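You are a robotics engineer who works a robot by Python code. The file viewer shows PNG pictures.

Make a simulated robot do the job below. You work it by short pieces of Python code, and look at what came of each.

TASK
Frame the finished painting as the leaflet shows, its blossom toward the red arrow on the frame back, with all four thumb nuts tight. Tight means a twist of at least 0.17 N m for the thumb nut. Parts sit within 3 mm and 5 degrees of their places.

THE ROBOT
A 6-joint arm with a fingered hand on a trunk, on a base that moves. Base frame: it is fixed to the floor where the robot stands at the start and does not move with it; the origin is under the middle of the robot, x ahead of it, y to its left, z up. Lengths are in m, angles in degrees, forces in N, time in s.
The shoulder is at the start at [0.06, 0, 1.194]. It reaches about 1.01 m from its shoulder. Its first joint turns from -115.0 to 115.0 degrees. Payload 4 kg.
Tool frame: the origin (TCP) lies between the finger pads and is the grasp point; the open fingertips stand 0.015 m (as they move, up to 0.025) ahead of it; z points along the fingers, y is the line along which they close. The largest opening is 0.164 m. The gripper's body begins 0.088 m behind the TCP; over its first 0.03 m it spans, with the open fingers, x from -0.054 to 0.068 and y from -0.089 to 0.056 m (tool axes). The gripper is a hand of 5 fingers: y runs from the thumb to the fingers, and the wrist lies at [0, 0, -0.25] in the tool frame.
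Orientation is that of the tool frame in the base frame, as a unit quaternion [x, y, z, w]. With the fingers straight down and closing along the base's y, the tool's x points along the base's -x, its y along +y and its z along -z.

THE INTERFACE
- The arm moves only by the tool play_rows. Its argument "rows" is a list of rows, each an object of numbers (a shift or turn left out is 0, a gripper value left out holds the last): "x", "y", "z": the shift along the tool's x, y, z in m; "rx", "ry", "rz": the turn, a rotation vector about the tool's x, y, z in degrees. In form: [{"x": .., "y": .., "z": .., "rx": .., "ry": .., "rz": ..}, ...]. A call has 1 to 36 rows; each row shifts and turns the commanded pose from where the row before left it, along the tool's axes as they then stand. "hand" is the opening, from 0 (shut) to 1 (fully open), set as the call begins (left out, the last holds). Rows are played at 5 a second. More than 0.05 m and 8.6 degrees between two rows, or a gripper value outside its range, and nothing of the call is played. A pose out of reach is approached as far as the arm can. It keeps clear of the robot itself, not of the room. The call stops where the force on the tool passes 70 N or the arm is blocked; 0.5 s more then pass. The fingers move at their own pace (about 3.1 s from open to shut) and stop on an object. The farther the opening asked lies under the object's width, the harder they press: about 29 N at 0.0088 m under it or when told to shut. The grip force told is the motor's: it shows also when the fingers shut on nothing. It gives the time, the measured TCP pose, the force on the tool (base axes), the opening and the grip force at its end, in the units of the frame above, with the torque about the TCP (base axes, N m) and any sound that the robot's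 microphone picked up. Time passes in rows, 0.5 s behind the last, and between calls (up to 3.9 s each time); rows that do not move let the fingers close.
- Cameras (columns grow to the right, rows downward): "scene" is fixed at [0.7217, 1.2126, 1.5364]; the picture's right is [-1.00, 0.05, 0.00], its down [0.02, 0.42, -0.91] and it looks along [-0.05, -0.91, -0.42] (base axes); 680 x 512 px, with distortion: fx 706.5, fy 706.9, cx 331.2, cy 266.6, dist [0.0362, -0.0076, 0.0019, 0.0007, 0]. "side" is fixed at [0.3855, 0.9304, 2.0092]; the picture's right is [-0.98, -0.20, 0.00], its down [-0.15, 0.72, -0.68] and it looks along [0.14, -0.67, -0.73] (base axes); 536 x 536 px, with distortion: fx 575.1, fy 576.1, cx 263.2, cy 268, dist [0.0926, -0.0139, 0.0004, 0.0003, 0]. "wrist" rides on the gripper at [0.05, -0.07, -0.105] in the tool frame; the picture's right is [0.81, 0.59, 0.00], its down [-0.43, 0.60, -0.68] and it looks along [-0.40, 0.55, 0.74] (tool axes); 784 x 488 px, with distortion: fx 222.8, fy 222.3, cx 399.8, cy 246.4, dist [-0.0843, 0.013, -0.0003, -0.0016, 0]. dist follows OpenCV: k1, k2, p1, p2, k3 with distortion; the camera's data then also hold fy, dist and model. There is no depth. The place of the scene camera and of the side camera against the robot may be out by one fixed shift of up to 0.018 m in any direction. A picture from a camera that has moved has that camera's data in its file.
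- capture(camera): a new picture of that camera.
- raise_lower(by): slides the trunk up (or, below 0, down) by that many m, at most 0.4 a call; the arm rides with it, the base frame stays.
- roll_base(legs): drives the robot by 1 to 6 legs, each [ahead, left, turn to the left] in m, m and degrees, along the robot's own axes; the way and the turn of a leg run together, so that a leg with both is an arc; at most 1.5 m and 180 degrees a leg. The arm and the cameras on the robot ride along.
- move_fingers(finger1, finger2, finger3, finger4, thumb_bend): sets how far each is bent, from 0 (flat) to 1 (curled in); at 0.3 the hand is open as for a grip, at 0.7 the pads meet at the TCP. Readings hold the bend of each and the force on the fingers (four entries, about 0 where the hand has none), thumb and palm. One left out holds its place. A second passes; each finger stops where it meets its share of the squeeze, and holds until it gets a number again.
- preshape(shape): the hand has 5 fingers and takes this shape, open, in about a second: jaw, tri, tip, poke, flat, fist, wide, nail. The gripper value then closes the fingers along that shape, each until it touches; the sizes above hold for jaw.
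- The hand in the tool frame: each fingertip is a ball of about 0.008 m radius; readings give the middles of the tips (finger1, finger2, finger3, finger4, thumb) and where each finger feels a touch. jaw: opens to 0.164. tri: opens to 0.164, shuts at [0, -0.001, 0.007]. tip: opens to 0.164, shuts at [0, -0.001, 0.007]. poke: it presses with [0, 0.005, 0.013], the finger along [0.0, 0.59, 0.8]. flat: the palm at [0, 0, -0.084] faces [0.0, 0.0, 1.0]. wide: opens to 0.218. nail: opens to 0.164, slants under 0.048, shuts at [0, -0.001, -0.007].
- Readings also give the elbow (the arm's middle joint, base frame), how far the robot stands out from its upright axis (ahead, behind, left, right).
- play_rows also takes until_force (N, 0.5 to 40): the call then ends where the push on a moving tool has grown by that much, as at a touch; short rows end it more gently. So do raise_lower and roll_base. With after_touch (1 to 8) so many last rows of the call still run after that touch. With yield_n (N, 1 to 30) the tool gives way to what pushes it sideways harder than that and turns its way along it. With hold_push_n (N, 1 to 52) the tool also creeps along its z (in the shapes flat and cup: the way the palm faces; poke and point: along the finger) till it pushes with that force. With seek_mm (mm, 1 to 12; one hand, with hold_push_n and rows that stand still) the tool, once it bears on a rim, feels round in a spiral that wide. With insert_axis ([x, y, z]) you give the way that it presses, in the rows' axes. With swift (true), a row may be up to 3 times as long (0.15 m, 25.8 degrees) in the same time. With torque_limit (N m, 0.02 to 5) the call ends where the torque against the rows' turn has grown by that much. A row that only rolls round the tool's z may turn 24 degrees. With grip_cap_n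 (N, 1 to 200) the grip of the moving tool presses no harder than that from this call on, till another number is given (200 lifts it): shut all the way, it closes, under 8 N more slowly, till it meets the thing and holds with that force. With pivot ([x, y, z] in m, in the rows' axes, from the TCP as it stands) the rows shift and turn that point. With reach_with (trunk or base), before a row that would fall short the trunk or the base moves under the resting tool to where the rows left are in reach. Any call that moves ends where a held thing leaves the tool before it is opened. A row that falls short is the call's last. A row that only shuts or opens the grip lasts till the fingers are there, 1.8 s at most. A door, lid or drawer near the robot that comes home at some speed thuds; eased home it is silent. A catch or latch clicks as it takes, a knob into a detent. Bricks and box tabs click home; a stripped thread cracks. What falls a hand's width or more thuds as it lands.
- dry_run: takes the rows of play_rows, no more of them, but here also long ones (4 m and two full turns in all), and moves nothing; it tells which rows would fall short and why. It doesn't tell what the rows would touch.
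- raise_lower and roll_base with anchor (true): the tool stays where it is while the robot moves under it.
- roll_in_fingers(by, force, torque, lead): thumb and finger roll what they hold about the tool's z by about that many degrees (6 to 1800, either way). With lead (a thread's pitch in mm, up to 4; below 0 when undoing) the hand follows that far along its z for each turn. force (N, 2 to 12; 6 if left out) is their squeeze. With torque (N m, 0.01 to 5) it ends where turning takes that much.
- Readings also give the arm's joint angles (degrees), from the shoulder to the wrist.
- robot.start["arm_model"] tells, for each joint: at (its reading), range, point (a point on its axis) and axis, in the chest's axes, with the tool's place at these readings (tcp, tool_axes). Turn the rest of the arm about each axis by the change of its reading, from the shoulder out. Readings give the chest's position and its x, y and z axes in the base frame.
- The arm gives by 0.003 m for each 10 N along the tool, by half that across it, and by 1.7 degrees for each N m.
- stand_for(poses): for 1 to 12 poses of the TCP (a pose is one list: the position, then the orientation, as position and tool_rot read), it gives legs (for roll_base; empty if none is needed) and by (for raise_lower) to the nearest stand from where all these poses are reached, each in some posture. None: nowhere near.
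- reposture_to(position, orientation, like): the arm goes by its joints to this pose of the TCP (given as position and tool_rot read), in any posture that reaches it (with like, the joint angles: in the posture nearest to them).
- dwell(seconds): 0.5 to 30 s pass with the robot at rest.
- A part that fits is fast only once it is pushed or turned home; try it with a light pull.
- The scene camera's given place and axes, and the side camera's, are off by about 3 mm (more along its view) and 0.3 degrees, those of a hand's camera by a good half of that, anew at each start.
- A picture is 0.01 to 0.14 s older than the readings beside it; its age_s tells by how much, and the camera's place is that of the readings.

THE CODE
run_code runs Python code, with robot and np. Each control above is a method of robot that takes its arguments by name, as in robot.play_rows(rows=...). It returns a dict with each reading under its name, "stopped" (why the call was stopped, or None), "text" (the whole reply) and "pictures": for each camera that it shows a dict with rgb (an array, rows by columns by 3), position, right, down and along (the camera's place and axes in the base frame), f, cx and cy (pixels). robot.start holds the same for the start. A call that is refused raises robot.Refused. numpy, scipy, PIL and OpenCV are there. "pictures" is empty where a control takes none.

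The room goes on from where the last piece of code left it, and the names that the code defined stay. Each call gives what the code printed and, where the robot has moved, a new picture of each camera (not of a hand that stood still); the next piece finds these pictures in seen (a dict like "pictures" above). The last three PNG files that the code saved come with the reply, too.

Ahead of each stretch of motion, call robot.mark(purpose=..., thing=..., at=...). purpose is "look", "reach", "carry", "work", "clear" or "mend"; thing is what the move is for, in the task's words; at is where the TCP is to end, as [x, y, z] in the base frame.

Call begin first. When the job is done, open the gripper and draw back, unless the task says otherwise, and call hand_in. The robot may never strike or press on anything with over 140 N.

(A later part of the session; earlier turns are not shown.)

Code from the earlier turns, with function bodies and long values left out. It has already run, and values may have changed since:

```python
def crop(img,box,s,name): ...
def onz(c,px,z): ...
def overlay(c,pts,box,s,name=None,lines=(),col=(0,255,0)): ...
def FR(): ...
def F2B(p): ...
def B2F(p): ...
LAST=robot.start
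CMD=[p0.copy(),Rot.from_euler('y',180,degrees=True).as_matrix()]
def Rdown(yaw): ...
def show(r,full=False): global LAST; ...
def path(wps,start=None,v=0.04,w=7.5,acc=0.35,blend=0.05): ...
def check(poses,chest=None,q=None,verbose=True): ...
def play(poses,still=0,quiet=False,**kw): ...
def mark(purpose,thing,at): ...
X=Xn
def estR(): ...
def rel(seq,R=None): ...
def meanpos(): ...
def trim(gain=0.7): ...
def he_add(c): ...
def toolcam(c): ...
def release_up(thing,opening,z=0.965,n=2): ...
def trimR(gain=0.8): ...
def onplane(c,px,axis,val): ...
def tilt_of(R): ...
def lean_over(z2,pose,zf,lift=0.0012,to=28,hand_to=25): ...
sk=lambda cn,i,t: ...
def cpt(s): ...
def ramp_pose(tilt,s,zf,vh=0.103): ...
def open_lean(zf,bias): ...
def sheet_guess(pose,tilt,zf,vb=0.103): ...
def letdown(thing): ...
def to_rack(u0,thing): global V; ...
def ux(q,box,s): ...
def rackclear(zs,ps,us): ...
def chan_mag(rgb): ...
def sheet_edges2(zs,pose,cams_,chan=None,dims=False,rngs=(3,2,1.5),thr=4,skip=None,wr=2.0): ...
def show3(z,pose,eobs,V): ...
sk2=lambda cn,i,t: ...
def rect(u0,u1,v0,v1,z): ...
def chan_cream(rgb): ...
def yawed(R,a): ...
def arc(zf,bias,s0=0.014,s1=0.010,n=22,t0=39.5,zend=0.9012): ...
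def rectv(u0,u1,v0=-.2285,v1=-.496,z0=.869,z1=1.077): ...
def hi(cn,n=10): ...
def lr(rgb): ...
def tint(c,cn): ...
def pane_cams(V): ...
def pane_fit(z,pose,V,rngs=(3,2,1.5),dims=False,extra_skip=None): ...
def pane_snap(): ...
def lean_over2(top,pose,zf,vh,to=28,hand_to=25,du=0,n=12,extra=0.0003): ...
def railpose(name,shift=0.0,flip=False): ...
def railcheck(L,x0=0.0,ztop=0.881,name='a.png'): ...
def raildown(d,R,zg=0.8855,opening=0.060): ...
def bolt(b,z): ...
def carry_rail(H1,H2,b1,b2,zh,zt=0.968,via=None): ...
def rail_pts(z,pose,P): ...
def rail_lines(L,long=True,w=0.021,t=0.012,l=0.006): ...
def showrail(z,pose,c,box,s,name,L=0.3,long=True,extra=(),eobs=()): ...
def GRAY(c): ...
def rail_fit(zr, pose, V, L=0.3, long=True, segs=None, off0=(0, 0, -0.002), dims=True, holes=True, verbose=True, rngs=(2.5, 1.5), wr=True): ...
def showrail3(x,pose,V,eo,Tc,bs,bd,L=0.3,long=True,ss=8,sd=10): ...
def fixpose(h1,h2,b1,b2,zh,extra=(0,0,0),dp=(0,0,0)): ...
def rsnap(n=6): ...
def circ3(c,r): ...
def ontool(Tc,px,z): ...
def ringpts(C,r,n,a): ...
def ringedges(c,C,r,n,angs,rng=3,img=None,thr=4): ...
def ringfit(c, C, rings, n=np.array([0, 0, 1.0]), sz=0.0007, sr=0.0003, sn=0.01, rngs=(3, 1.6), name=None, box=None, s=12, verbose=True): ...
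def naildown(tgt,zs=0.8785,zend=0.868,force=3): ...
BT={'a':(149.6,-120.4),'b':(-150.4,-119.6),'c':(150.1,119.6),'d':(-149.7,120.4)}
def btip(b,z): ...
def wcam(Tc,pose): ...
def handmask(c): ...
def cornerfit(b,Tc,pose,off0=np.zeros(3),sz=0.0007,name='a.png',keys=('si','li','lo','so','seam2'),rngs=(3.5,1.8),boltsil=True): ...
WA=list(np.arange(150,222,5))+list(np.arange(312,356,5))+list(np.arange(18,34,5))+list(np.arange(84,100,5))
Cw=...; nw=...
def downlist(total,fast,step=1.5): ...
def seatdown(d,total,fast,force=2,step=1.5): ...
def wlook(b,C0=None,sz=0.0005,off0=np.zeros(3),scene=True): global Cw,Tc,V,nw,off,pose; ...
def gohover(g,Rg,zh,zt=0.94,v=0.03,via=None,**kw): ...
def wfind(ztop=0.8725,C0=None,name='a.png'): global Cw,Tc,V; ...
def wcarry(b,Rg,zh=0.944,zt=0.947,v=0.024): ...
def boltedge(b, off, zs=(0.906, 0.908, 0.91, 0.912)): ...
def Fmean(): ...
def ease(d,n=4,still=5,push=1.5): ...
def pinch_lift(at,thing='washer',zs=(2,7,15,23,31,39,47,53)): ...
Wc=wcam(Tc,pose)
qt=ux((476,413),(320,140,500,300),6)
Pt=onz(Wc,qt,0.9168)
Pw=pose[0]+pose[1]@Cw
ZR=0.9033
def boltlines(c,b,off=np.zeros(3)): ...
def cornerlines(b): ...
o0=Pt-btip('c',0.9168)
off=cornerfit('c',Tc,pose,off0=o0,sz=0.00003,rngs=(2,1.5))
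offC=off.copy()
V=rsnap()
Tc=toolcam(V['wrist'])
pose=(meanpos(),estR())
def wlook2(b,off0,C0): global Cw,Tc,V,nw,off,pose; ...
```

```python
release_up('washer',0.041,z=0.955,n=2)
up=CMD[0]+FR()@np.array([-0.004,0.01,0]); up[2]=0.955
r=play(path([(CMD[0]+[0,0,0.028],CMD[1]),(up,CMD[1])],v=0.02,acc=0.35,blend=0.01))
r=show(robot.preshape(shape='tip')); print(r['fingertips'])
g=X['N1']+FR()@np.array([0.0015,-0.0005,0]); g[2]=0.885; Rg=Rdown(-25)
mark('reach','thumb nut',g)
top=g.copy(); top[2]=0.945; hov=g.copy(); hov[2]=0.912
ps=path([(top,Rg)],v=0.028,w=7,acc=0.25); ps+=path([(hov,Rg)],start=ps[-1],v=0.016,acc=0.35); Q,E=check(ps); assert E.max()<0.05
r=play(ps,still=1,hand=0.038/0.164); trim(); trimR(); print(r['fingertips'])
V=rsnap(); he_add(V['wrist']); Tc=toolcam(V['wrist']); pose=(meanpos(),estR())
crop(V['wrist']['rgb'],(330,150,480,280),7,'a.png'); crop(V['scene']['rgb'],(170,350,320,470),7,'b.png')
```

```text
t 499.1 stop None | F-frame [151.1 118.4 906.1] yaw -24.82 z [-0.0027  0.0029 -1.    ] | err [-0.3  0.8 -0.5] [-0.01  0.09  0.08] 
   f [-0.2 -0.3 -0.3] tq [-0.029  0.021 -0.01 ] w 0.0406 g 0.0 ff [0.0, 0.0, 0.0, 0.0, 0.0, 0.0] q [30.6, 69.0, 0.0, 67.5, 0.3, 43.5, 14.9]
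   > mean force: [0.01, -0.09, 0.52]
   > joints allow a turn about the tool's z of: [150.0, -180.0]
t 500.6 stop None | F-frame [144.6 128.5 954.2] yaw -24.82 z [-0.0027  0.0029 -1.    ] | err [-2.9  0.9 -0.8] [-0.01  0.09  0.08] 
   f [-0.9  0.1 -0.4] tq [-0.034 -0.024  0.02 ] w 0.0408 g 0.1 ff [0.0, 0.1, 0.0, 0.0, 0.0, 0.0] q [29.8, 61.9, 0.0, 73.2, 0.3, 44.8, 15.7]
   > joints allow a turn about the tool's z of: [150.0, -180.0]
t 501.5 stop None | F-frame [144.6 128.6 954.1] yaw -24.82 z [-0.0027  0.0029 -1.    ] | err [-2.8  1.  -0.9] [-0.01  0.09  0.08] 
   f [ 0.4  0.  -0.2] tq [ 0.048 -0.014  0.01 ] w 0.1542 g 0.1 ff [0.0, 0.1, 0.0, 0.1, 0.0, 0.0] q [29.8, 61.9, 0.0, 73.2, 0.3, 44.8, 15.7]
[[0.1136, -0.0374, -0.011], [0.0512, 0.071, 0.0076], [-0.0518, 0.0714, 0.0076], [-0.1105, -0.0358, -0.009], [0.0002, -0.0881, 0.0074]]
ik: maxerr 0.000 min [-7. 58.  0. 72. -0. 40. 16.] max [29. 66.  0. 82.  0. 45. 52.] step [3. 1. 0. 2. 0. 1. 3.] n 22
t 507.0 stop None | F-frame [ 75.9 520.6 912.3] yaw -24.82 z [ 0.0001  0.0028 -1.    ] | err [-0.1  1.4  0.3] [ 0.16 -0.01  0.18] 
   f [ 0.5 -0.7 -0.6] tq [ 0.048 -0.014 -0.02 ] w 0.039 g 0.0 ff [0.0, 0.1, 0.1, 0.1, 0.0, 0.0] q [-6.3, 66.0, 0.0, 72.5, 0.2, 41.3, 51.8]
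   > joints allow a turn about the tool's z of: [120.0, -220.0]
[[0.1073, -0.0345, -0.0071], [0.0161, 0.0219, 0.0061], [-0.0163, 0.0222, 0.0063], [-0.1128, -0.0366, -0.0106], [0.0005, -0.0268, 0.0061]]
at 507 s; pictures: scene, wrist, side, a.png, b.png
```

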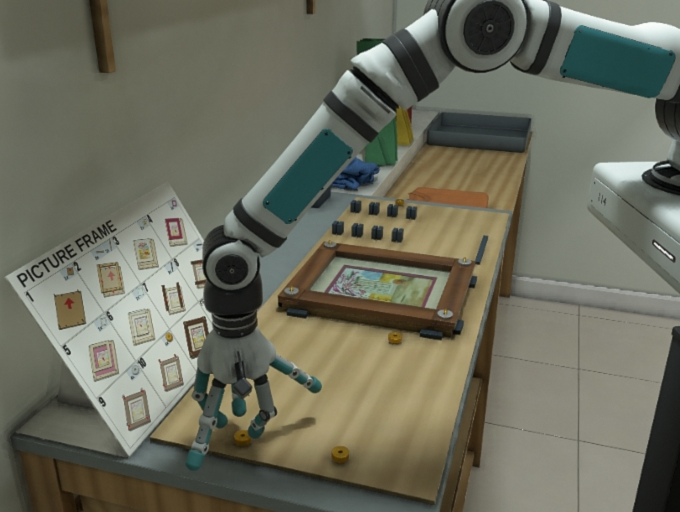

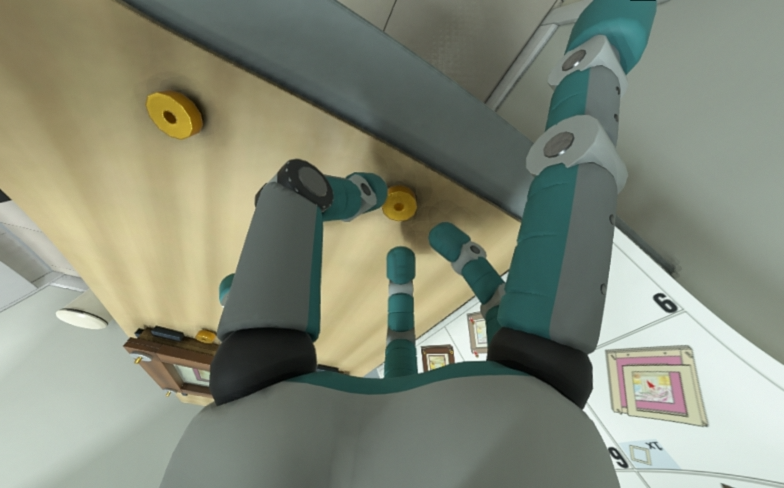

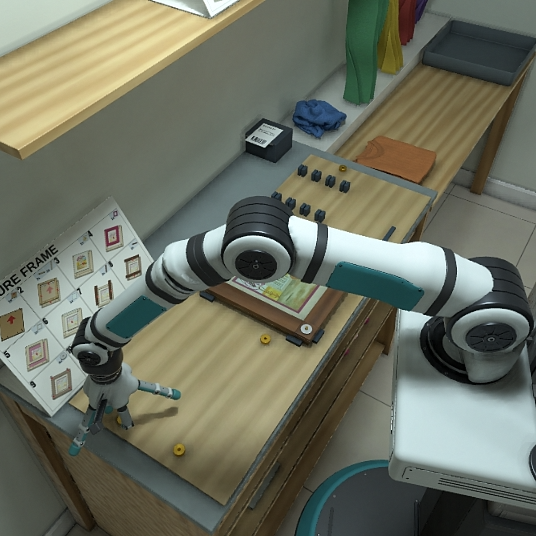

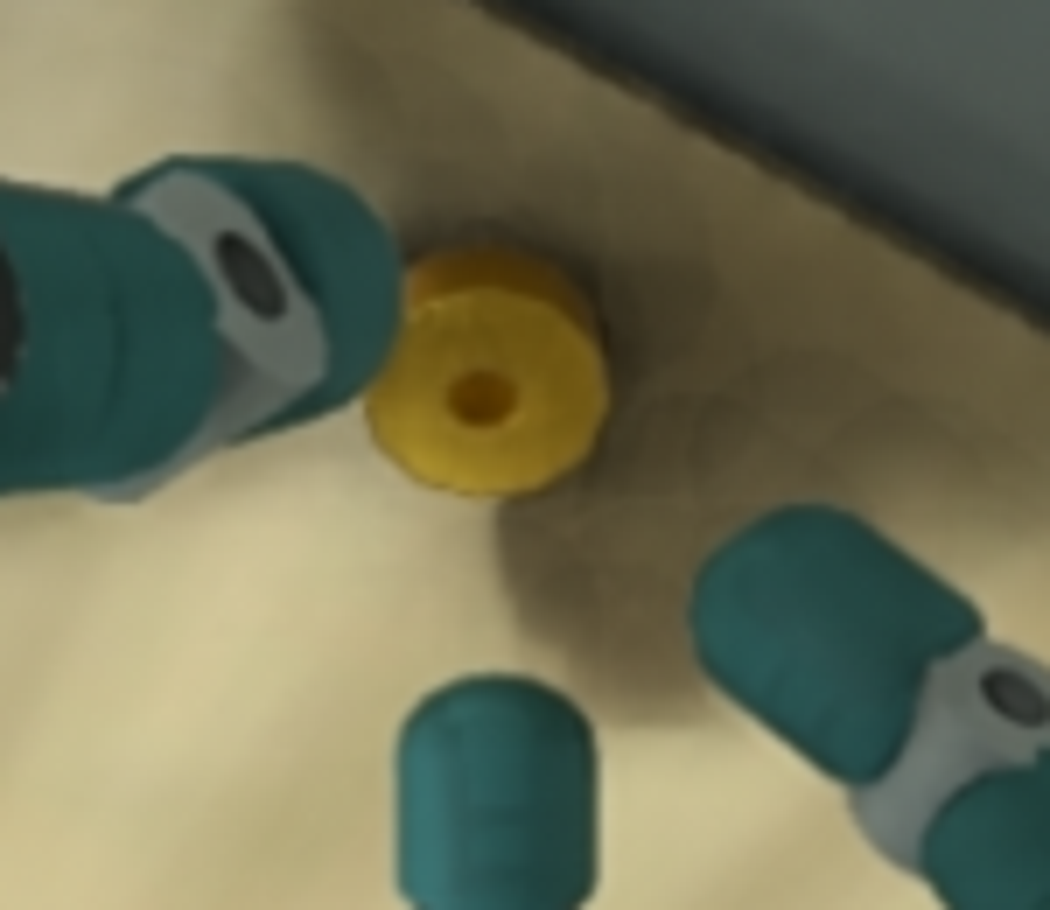

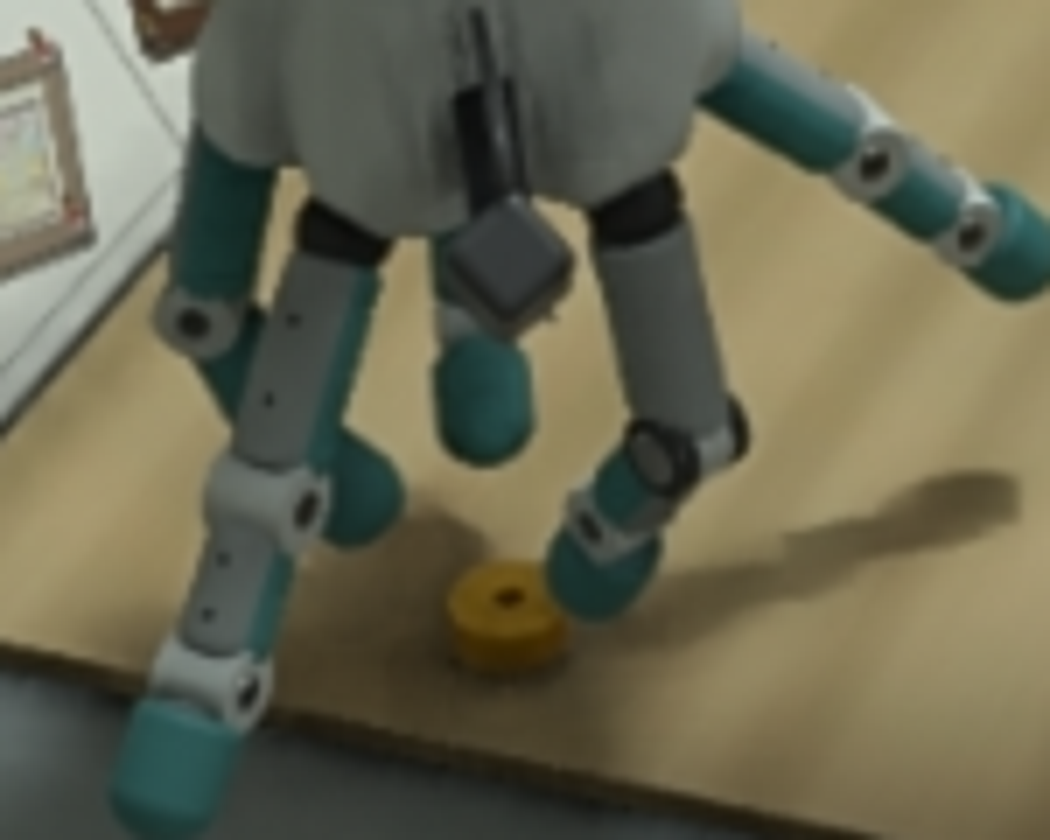

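```python
zt=pose[0][2]-0.8805
C=ontool(Tc,ux((482,397),(330,150,480,280),7),zt); print(C*1000)
Cn,nn,rn=ringfit(Tc,C,[(0.0122,0,np.arange(-50,215,5)),(0.003,0,np.arange(0,360,20))],n=pose[1].T@[0,0,-1.],name='a.png',rngs=(3,1.6),sr=0.001,sz=0.0003)
print(np.round(B2F(pose[0]+pose[1]@Cn)*1000,1))
Wc=wcam(Tc,pose); Wg=dict(Wc); Wg['rgb']=(255*(Wc['rgb']/255.)**0.7).astype(np.uint8); a=np.linspace(0,2*np.pi,49); up=np.array([0,0,1.])
P2=onz(Wc,(170,117.5),0.8805)
overlay(Wg,[],(135,80,215,150),12,'b.png',lines=[ringpts(P2,rn[0],up,a),ringpts(P2-[0,0,0.0115],rn[0],up,a)])
S=hi('scene',12); Sg=dict(S); Sg['rgb']=(255*(S['rgb']/255.)**0.7).astype(np.uint8)
overlay(Sg,[],(322,438,360,472),24,'c.png',lines=[ringpts(X['N2'],rn[0],up,a),ringpts(X['N2']-[0,0,0.0115],rn[0],up,a)])
```

```text
[-0.4575 -0.2748 31.9231]
centre [-0.48 -0.08 31.92] tilt [ 0.  -1.3] radii [12.42  3.4 ] med res px 0.17 n [53, 18]
[ 75.6 519.5 880.5]
at 507 s; pictures: a.png, b.png, c.png
```

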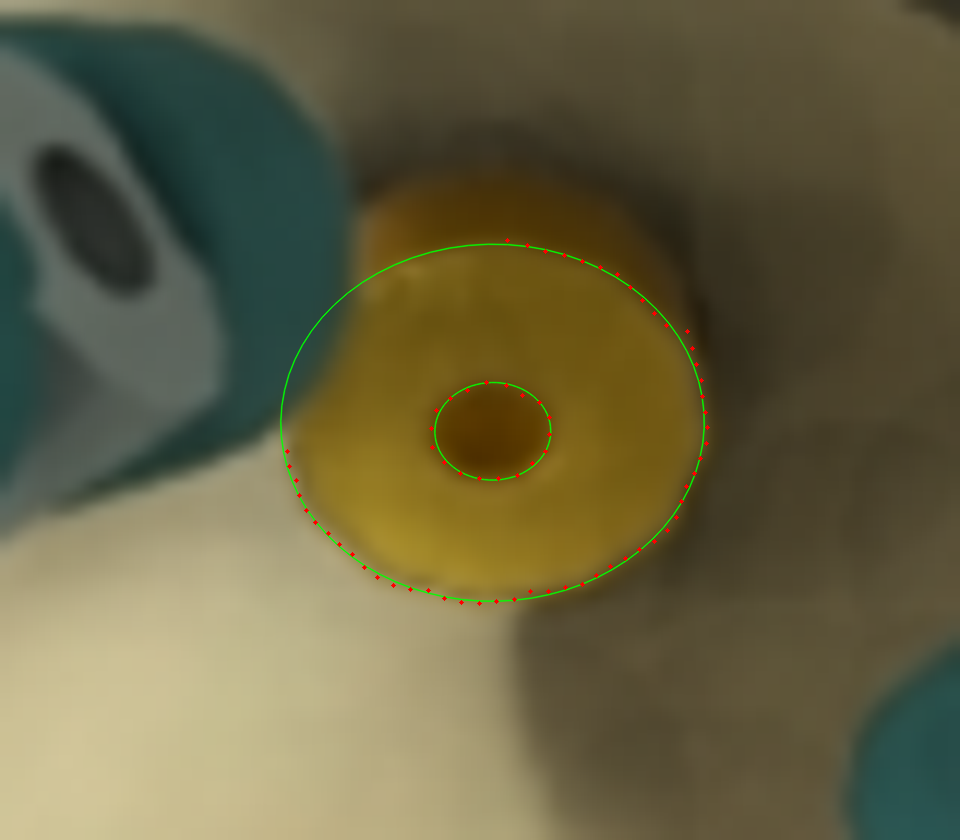

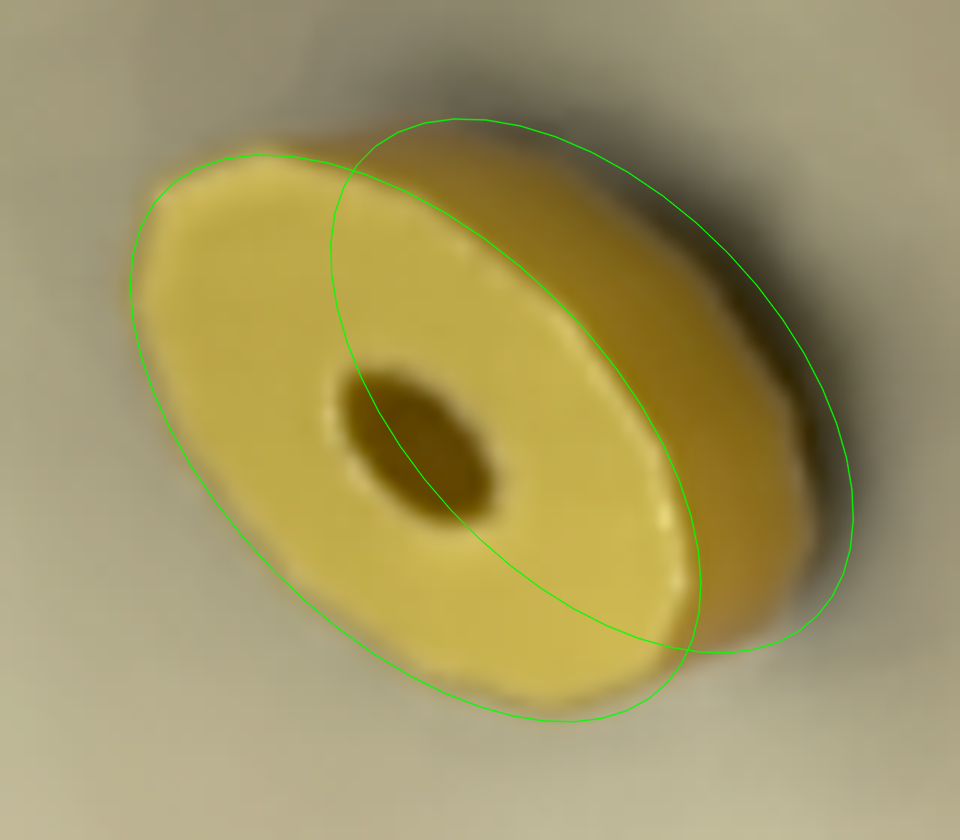

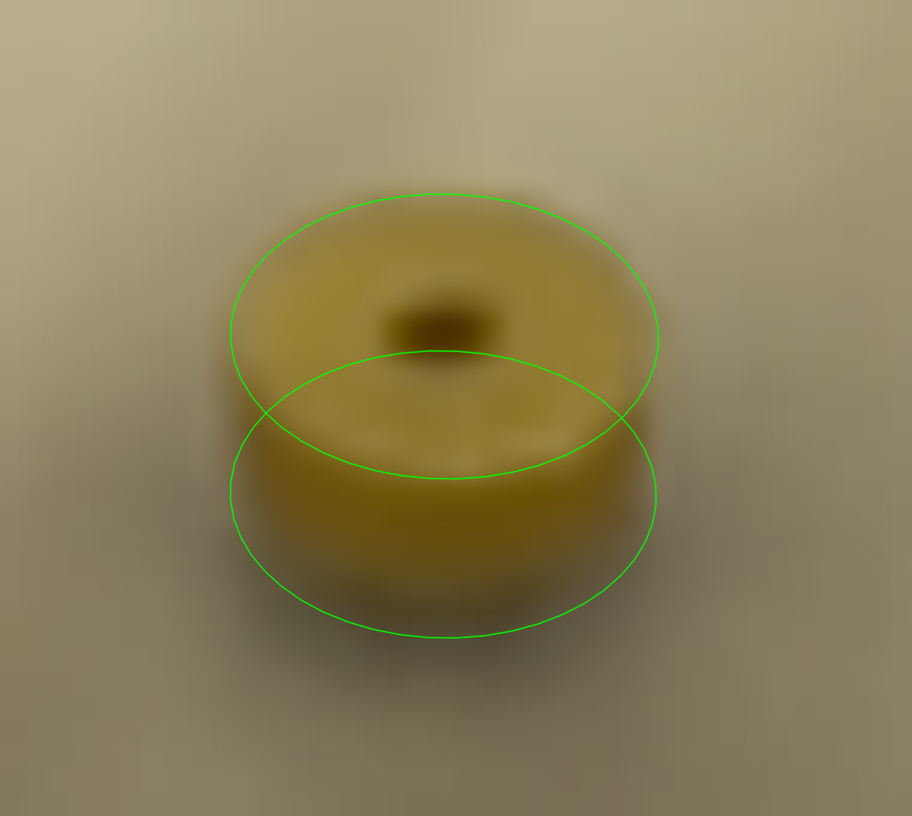

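```python
def nutdown(P,zg=0.8842):
    c=CMD[0].copy(); d=P-meanpos(); d[2]=0; dz=meanpos()[2]-zg
    ps=[(c+d*min(1,f*3)-np.array([0,0,dz*f]),CMD[1].copy()) for f in (0.08,0.23,0.41,0.59,0.75,0.87,0.95,1.0)]
    r=play(ps,until_force=2.5)
    if r['stopped']: CMD[0]=meanpos(); CMD[1]=estR()
    print('TCP',np.round(B2F(meanpos())*1000,1)); return r
r=nutdown(pose[0]+pose[1]@Cn)
assert meanpos()[2]<0.8865
r=play([],still=3,hand=0.012/0.164,grip_cap_n=9); print(r['fingertips'],r['bend'])
if min(r['finger forces'][1:3])>1.5:
    mark('carry','thumb nut',btip('c',0.93))
    r=play(rel([(0,0,z) for z in (3,10,21,34,47,58,65)])); print(r['fingertips'],r['bend'])
V=rsnap(); he_add(V['wrist']); Tc=toolcam(V['wrist']); pose=(meanpos(),estR())
crop(V['wrist']['rgb'],(330,150,480,280),7,'a.png'); crop(V['scene']['rgb'],(170,330,320,450),7,'b.png')
```

```text
t 509.3 stop stopped in row 8: the force on the tool changed by as much as was asked; the commanded pose now lies on the row's line, as far along as the tool got | F-frame [ 76.8 519.5 884.2] yaw -24.82 z [ 0.0001  0.0028 -1.    ] | err [1.2 0.1 0.1] [0.05 0.   0.07] 
   f [-0.6  0.6  0.3] tq [ 0.038 -0.071 -0.02 ] w 0.039 g 0.1 ff [0.0, 0.2, 0.3, 0.0, 0.0, 0.1] q [-6.3, 69.6, 0.0, 70.2, 0.2, 40.0, 51.8]
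   > joints allow a turn about the tool's z of: [120.0, -220.0]
   > stopped in row 8: the force on the tool changed by as much as was asked; the commanded pose now lies on the row's line, as far along as the tool got
TCP [ 76.2 519.2 884.3]
t 511.0 stop None | F-frame [ 76.9 519.6 884. ] yaw -24.82 z [ 0.0001  0.0028 -1.    ] | err [ 0.7  0.4 -0.3] [0.02 0.   0.05] 
   f [ 1.1 -0.   0.7] tq [-0.019 -0.007  0.02 ] w 0.0237 g 8.9 ff [0.1, 3.8, 4.8, 0.0, 6.3, 0.0] q [-6.3, 69.6, 0.0, 70.2, 0.2, 40.0, 51.8]
   > mean force: [0.01, -0.21, 0.31]
   > touch: [-, [0.0055, 0.0109, 0.0065], [-0.0087, 0.0101, 0.006], -, [0.0008, -0.0116, 0.0054]]
   > joints allow a turn about the tool's z of: [120.0, -220.0]
[[0.1001, -0.0325, -0.0006], [0.0101, 0.0134, 0.0046], [-0.0105, 0.015, 0.006], [-0.0951, -0.0301, 0.0029], [0.0, -0.0175, 0.005]] [0.17, 0.66, 0.65, 0.22, 0.64]
t 512.7 stop None | F-frame [ 75.8 518.  948.4] yaw -24.82 z [ 0.0001  0.0028 -1.    ] | err [-0.4 -1.2 -0.9] [0.02 0.   0.05] 
   f [-0.2  0.7 -0.7] tq [ 0.049 -0.045  0.   ] w 0.0237 g 9.1 ff [0.0, 3.9, 4.9, 0.0, 6.3, 0.1] q [-6.2, 61.4, 0.0, 75.3, 0.2, 43.1, 51.7]
   > touch: [-, [0.0042, 0.0111, 0.0059], [-0.0071, 0.0106, 0.0056], -, [0.0013, -0.0123, 0.0045]]
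   > joints allow a turn about the tool's z of: [120.0, -220.0]
[[0.0918, -0.0308, 0.0047], [0.0101, 0.0134, 0.0046], [-0.0105, 0.015, 0.006], [-0.0885, -0.0292, 0.0042], [0.0, -0.0175, 0.005]] [0.24, 0.66, 0.65, 0.27, 0.64]
at 513 s; pictures: scene, wrist, side, a.png, b.png
```

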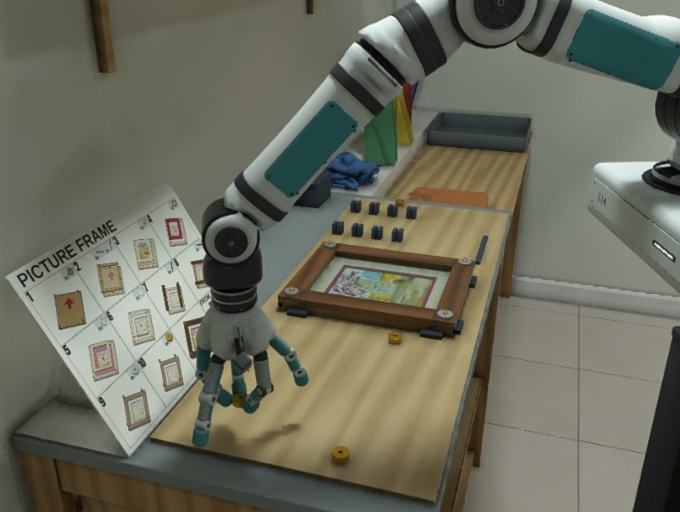

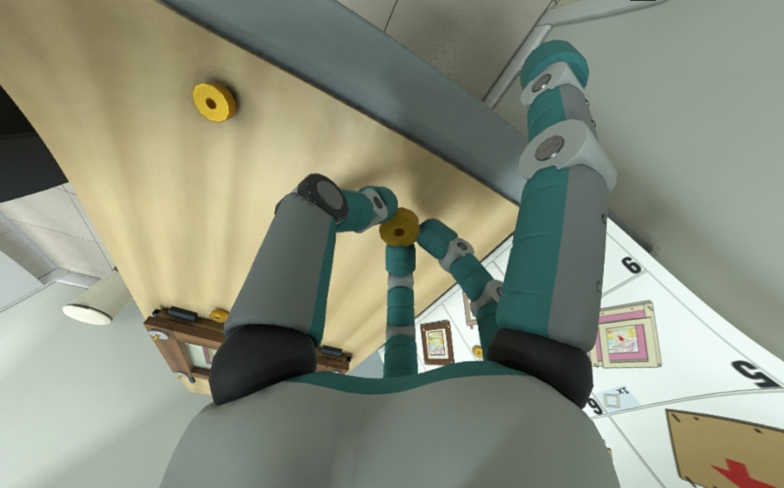

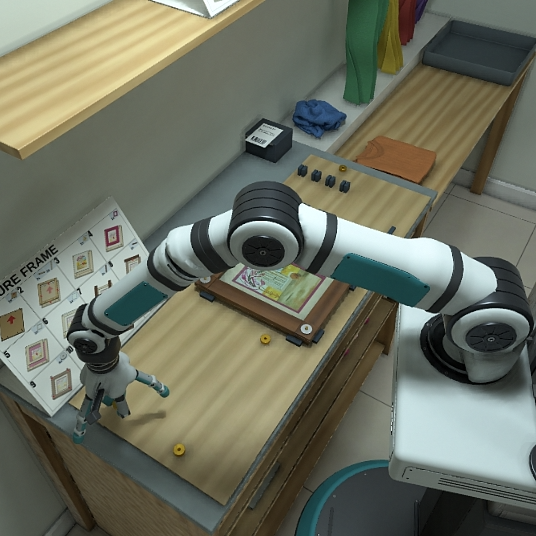

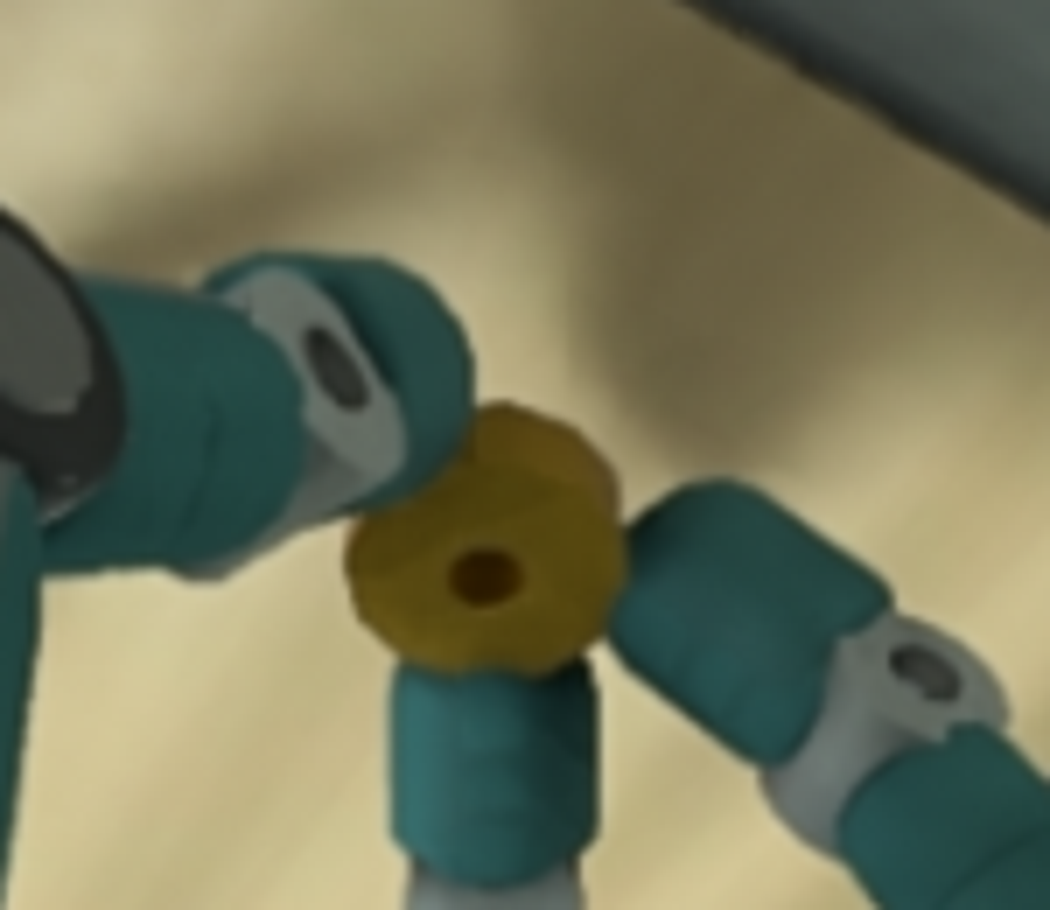

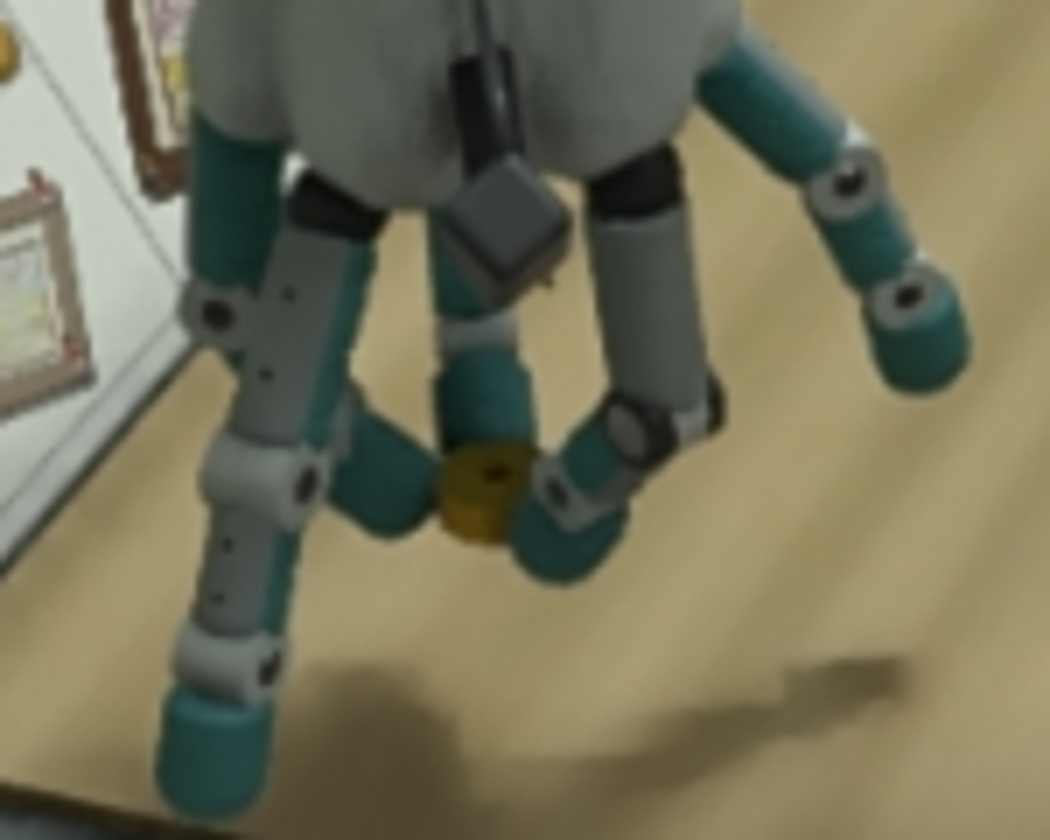

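```python
import inspect
angs=np.arange(-50,215,5)
Cn,nn,rn=ringfit(Tc,[0,0,0.003],[(0.0122,0,angs),(0.0034,0,np.arange(0,360,20))],n=np.array([0,0,1.]),sr=0.001,sz=0.002,name='a.png')
print(Cn,nn,rn)
print(ontool(Tc,(399.5,232.5),0.003))
```

```text
centre [-0.09 -0.01  3.04] tilt [ 1.4 -0.3] radii [12.17  3.19] med res px 0.17 n [52, 18]
[-0.0001 -0.      0.003 ] [ 0.0247 -0.0046  0.9997] [0.0122 0.0032]
[-0.      0.0004  0.003 ]
at 513 s; pictures: a.png
```

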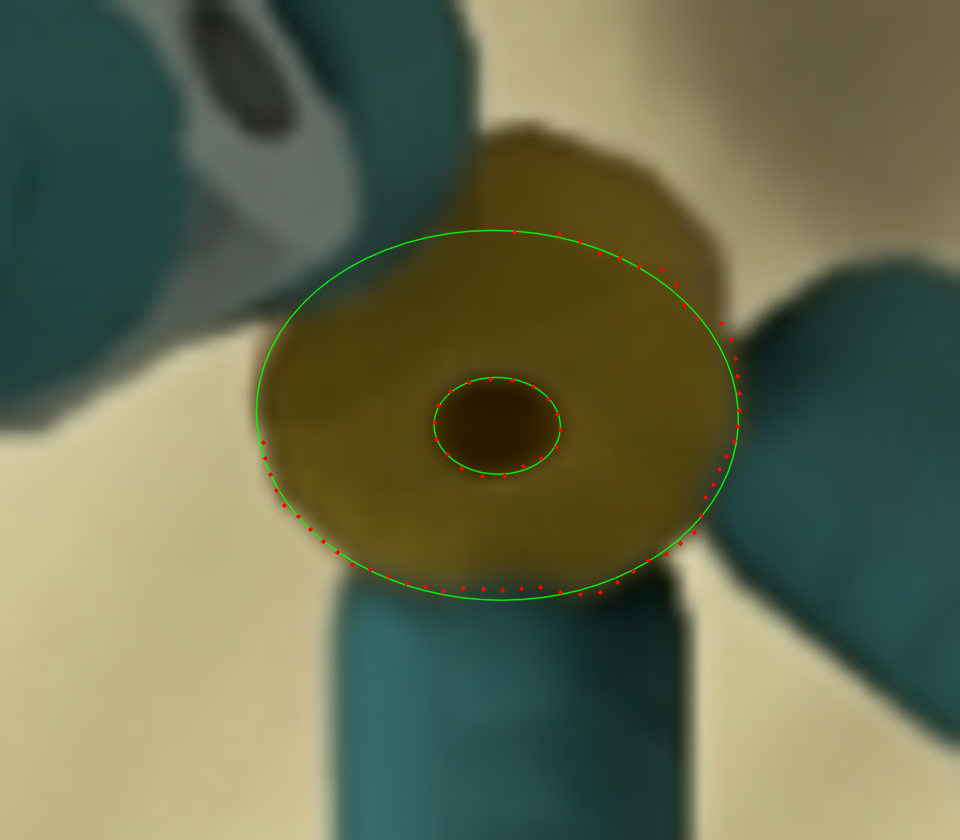

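```python
print(LAST["joints allow a turn about the tool's z of"], LAST['joint angles'])
CnN=Cn.copy()
mark('carry','thumb nut',btip('c',0.931))
r=wcarry('c',Rdown(-5),zh=0.956,zt=0.956)
print(LAST["joints allow a turn about the tool's z of"], LAST['fingertips'])
V=rsnap(); Tc=toolcam(V['wrist']); pose=(meanpos(),estR())
print(np.round(B2F(pose[0])*1000,2), np.round(FR().T@pose[1][:,2],4))
off=cornerfit('c',Tc,pose,off0=FR()@[0.001,-0.0025,0],sz=0.00003); boltedge('c',off)
```

```text
[120.0, -220.0] [-6.2, 61.4, 0.0, 75.3, 0.2, 43.1, 51.7]
ik: maxerr 0.000 min [-6. 57.  0. 71.  0. 40. -5.] max [30. 63.  0. 82.  0. 46. 51.] step [2. 1. 0. 2. 0. 1. 3.] n 22
t 518.3 stop None | F-frame [148.7 120.5 956.2] yaw -5.32 z [-0.004 -0.002 -1.   ] | err [-1.4  0.9  0.2] [-0.11  0.23 -0.32] 
   f [ 0.4 -0.6  0. ] tq [0.009 0.004 0.01 ] w 0.0231 g 8.4 ff [0.0, 3.8, 4.9, 0.1, 6.0, 0.0] q [30.4, 62.4, 0.0, 71.9, -0.2, 45.9, -4.2]
   > touch: [-, [0.0064, 0.0111, 0.0055], [-0.007, 0.0098, 0.0057], -, [0.0012, -0.0116, 0.0047]]
   > joints allow a turn about the tool's z of: [170.0, -160.0]
[170.0, -160.0] [[0.0914, -0.0308, 0.0051], [0.0104, 0.0154, 0.0065], [-0.0105, 0.015, 0.006], [-0.0885, -0.0292, 0.0042], [0.0, -0.0175, 0.005]]
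[148.11 119.67 956.26] [-0.005  -0.0019 -1.    ]
frame offset F [ 0.06 -0.56 -0.  ] {'li': (23, np.float64(0.14)), 'lo': (23, np.float64(1.26)), 'so': (8, np.float64(-0.03))}
right edge off [-1.25 -0.45 -0.45 -0.6 ] dir F [0.66 0.75 0.  ]
at 518 s; pictures: scene, wrist, side, a.png
```

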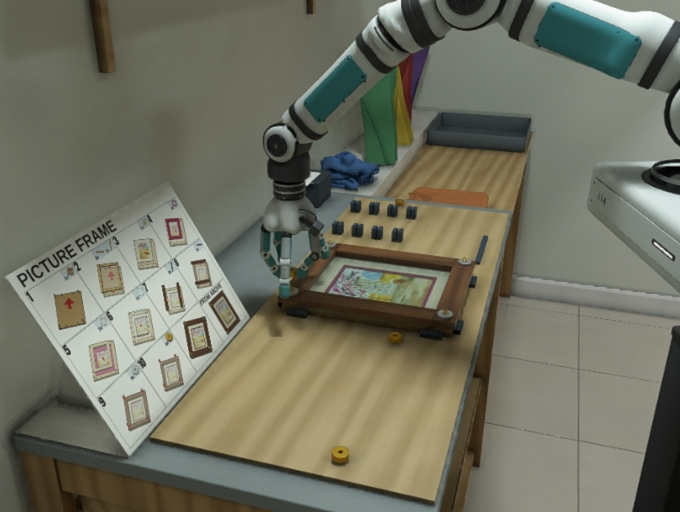

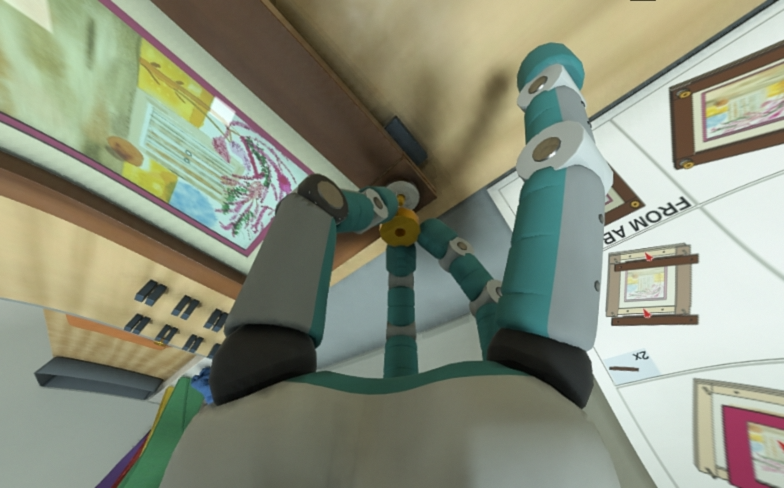

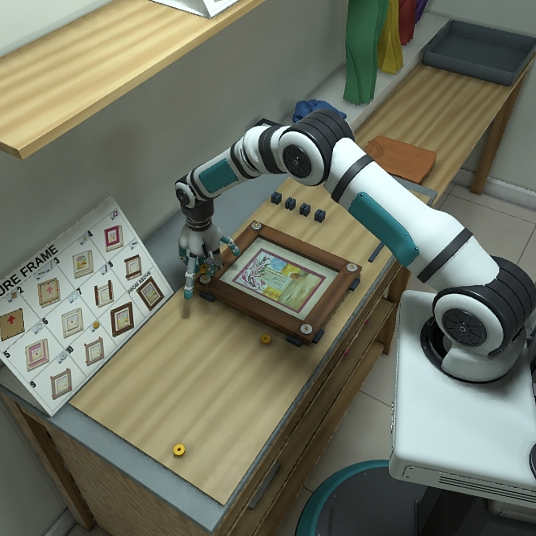

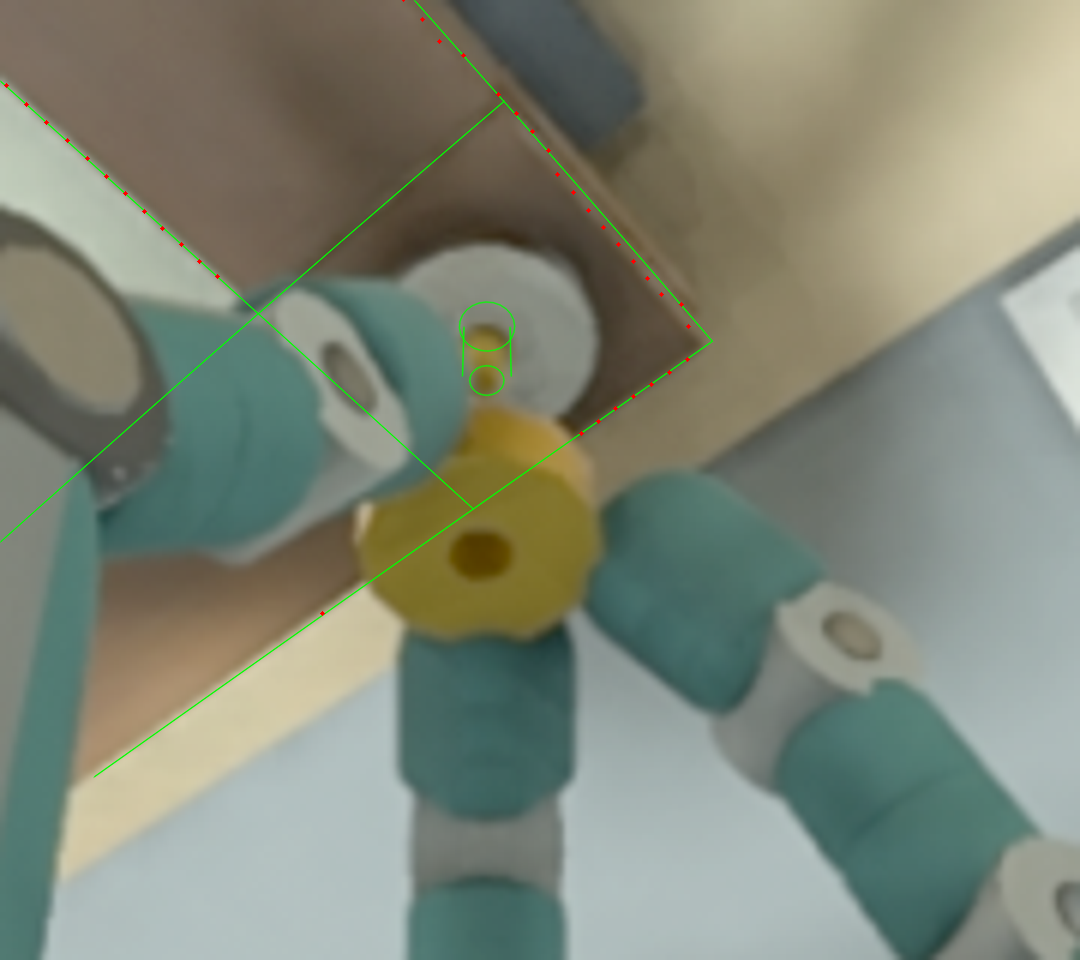

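```python
Wc=wcam(Tc,pose)
Wg=(255*(Wc['rgb']/255.)**0.7).astype(np.uint8)
crop(Wg,(380,175,425,220),22,'a.png')
Cn2,nn2,rn2=ringfit(Tc,CnN,[(0.0122,0,angs),(0.0032,0,np.arange(0,360,20))],n=np.array([0,0,1.]),sr=0.0003,sz=0.001,name='b.png')
```

```text
centre [0.31 0.19 2.95] tilt [ 0.1 -0.3] radii [12.26  3.23] med res px 0.12 n [52, 18]
at 518 s; pictures: a.png, b.png
```

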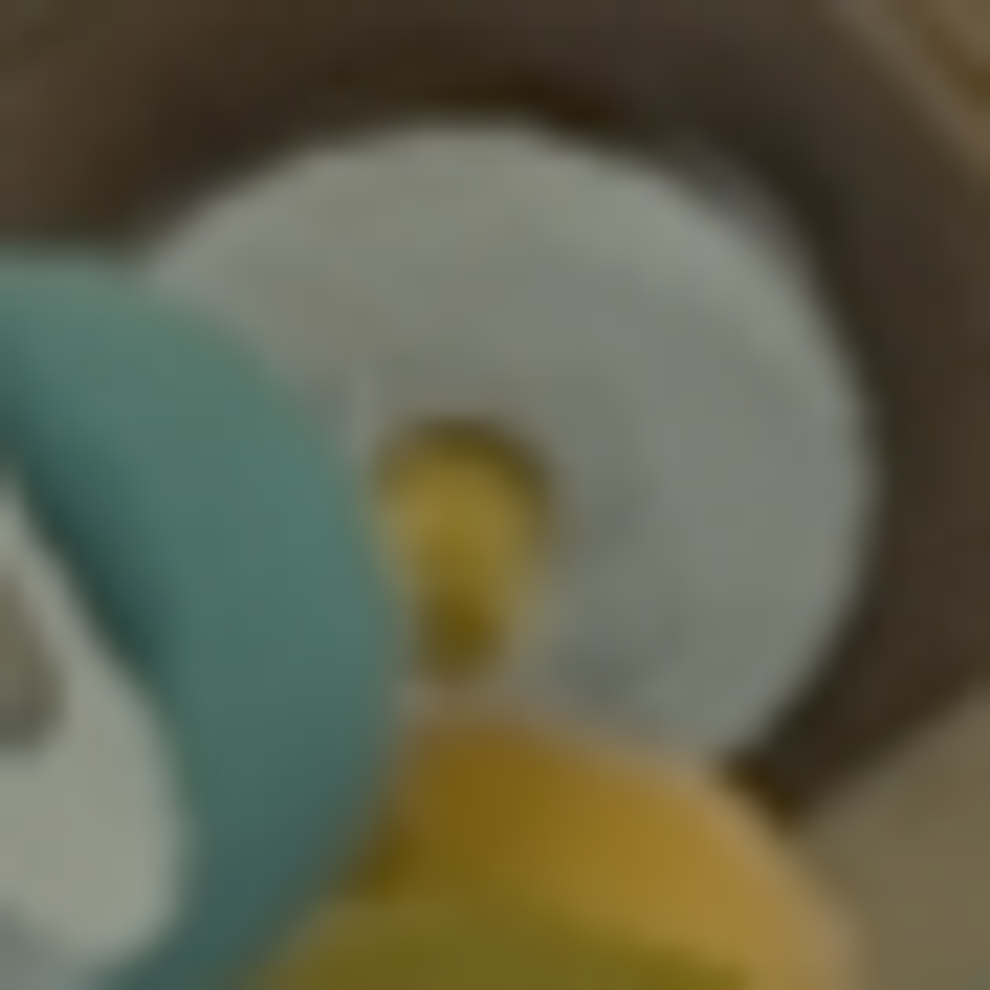

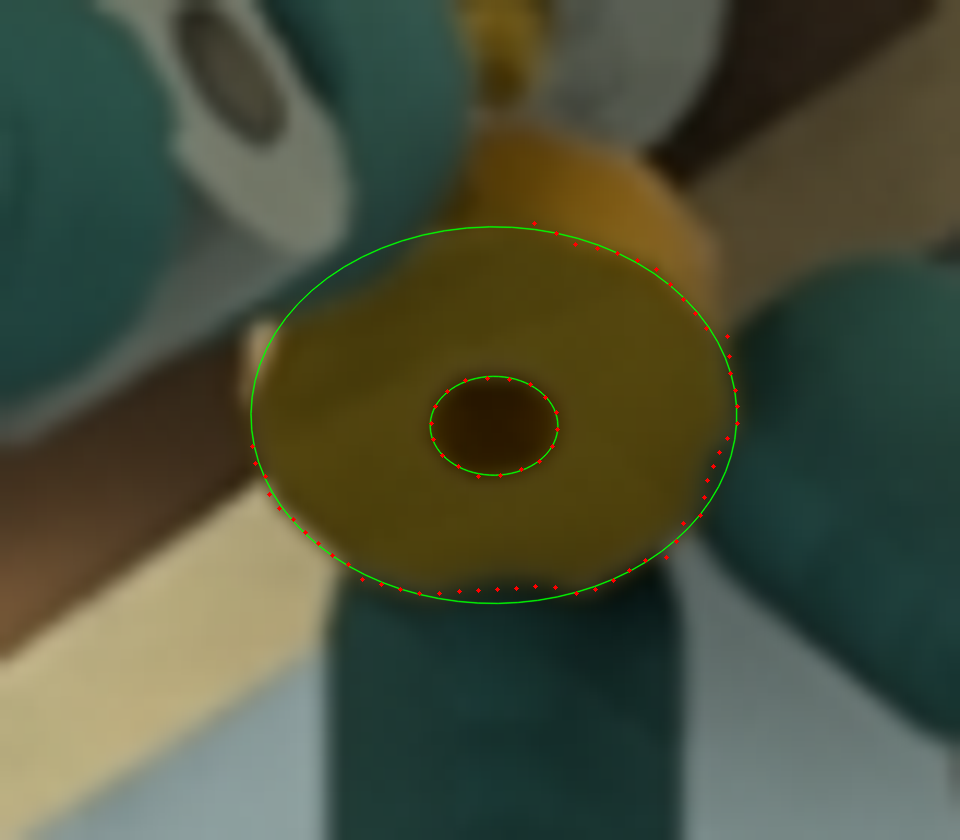

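```python
px=ux((458,632),(380,175,425,220),22); Pt=onz(Wc,px,0.9168); print('tip',px,np.round(B2F(Pt)*1000,2))
Cw,nw,rw=ringfit(Wc,btip('c',0.908),[(0.0145,0,np.arange(0,360,6))],sz=0.00003,sr=0.001,name='a.png',rngs=(4,2,1.5))
print('washer',np.round(B2F(Cw)*1000,2))
nb=pose[0]+pose[1]@(Cn2+np.array([0,0,0.0115])); print('nut bottom',np.round(B2F(nb)*1000,2))
```

```text
tip [400.3409 203.25  ] [150.12 118.78 916.8 ]
centre [732.88 -27.46 908.  ] tilt [ 0.2 -0.4] radii [14.15] med res px 0.1 n [50]
washer [150.32 118.61 908.  ]
nut bottom [148.26 119.93 941.8 ]
at 518 s; pictures: a.png
```

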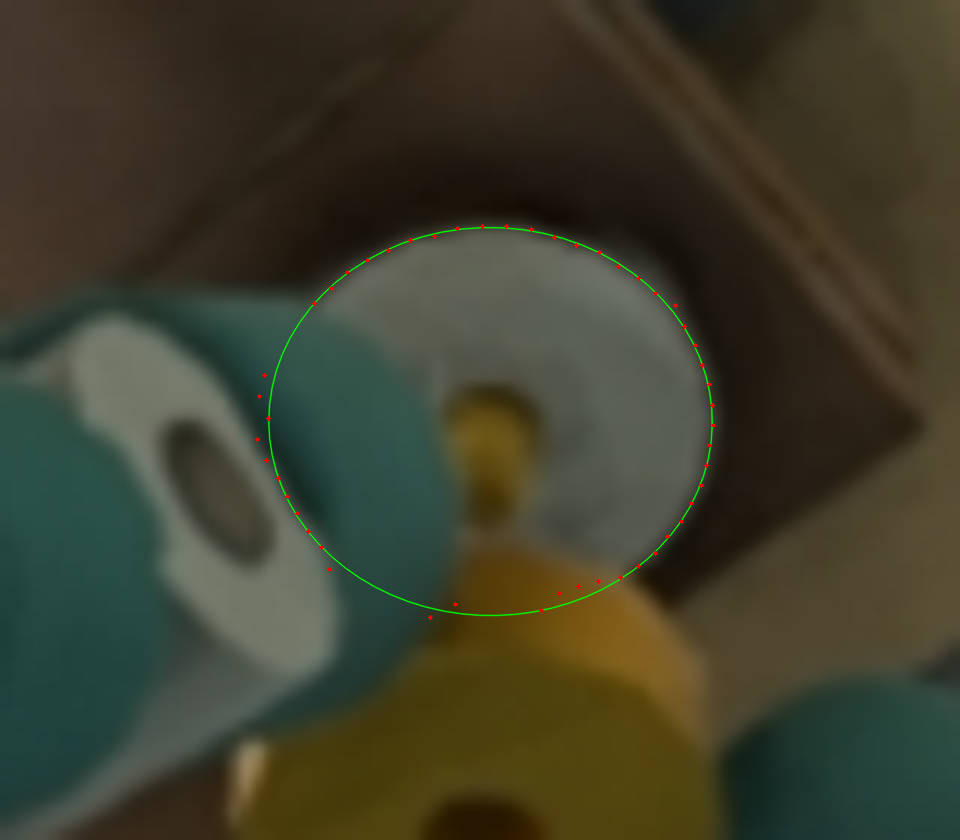

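```python
r=seatdown((1.9,-1.2),31,20,force=2,step=1.2)
V=rsnap(); Tc=toolcam(V['wrist']); pose=(meanpos(),estR())
Cn3,nn3,rn3=ringfit(Tc,Cn2,[(0.0122,0,angs),(0.0032,0,np.arange(0,360,20))],n=np.array([0,0,1.]),sr=0.0003,sz=0.001,name='b.png')
print(LAST['touch'],LAST['fingertips'])
```

```text
t 521.3 stop stopped in row 12: the force on the tool changed by as much as was asked; the commanded pose now lies on the row's line, as far along as the tool got | F-frame [151.5 119.7 932.2] yaw -5.32 z [-0.004 -0.002 -1.   ] | err [0.9 1.2 8. ] [-0.03  0.   -0.06] 
   f [0.2 0.8 1.5] tq [ 0.025  0.02  -0.01 ] w 0.023 g 8.9 ff [0.1, 4.8, 4.9, 0.1, 5.9, 0.0] q [30.4, 65.7, 0.0, 69.5, -0.2, 44.9, -4.2]
   > touch: [-, [0.0048, 0.0108, 0.0065], [-0.0068, 0.0099, 0.0059], -, [0.0015, -0.0117, 0.0062]]
   > joints allow a turn about the tool's z of: [170.0, -160.0]
   > stopped in row 12: the force on the tool changed by as much as was asked; the commanded pose now lies on the row's line, as far along as the tool got
TCP [151.1 119.  932.2]
centre [-0.02  0.08  2.82] tilt [-0.1 -0. ] radii [12.3   3.24] med res px 0.15 n [53, 18]
[None, [0.0048, 0.0108, 0.0065], [-0.0068, 0.0099, 0.0059], None, [0.0015, -0.0117, 0.0062]] [[0.0914, -0.0308, 0.0051], [0.01, 0.0137, 0.0064], [-0.0105, 0.015, 0.006], [-0.0885, -0.0292, 0.0042], [0.0, -0.0175, 0.005]]
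at 521 s; pictures: scene, wrist, side, b.png
```

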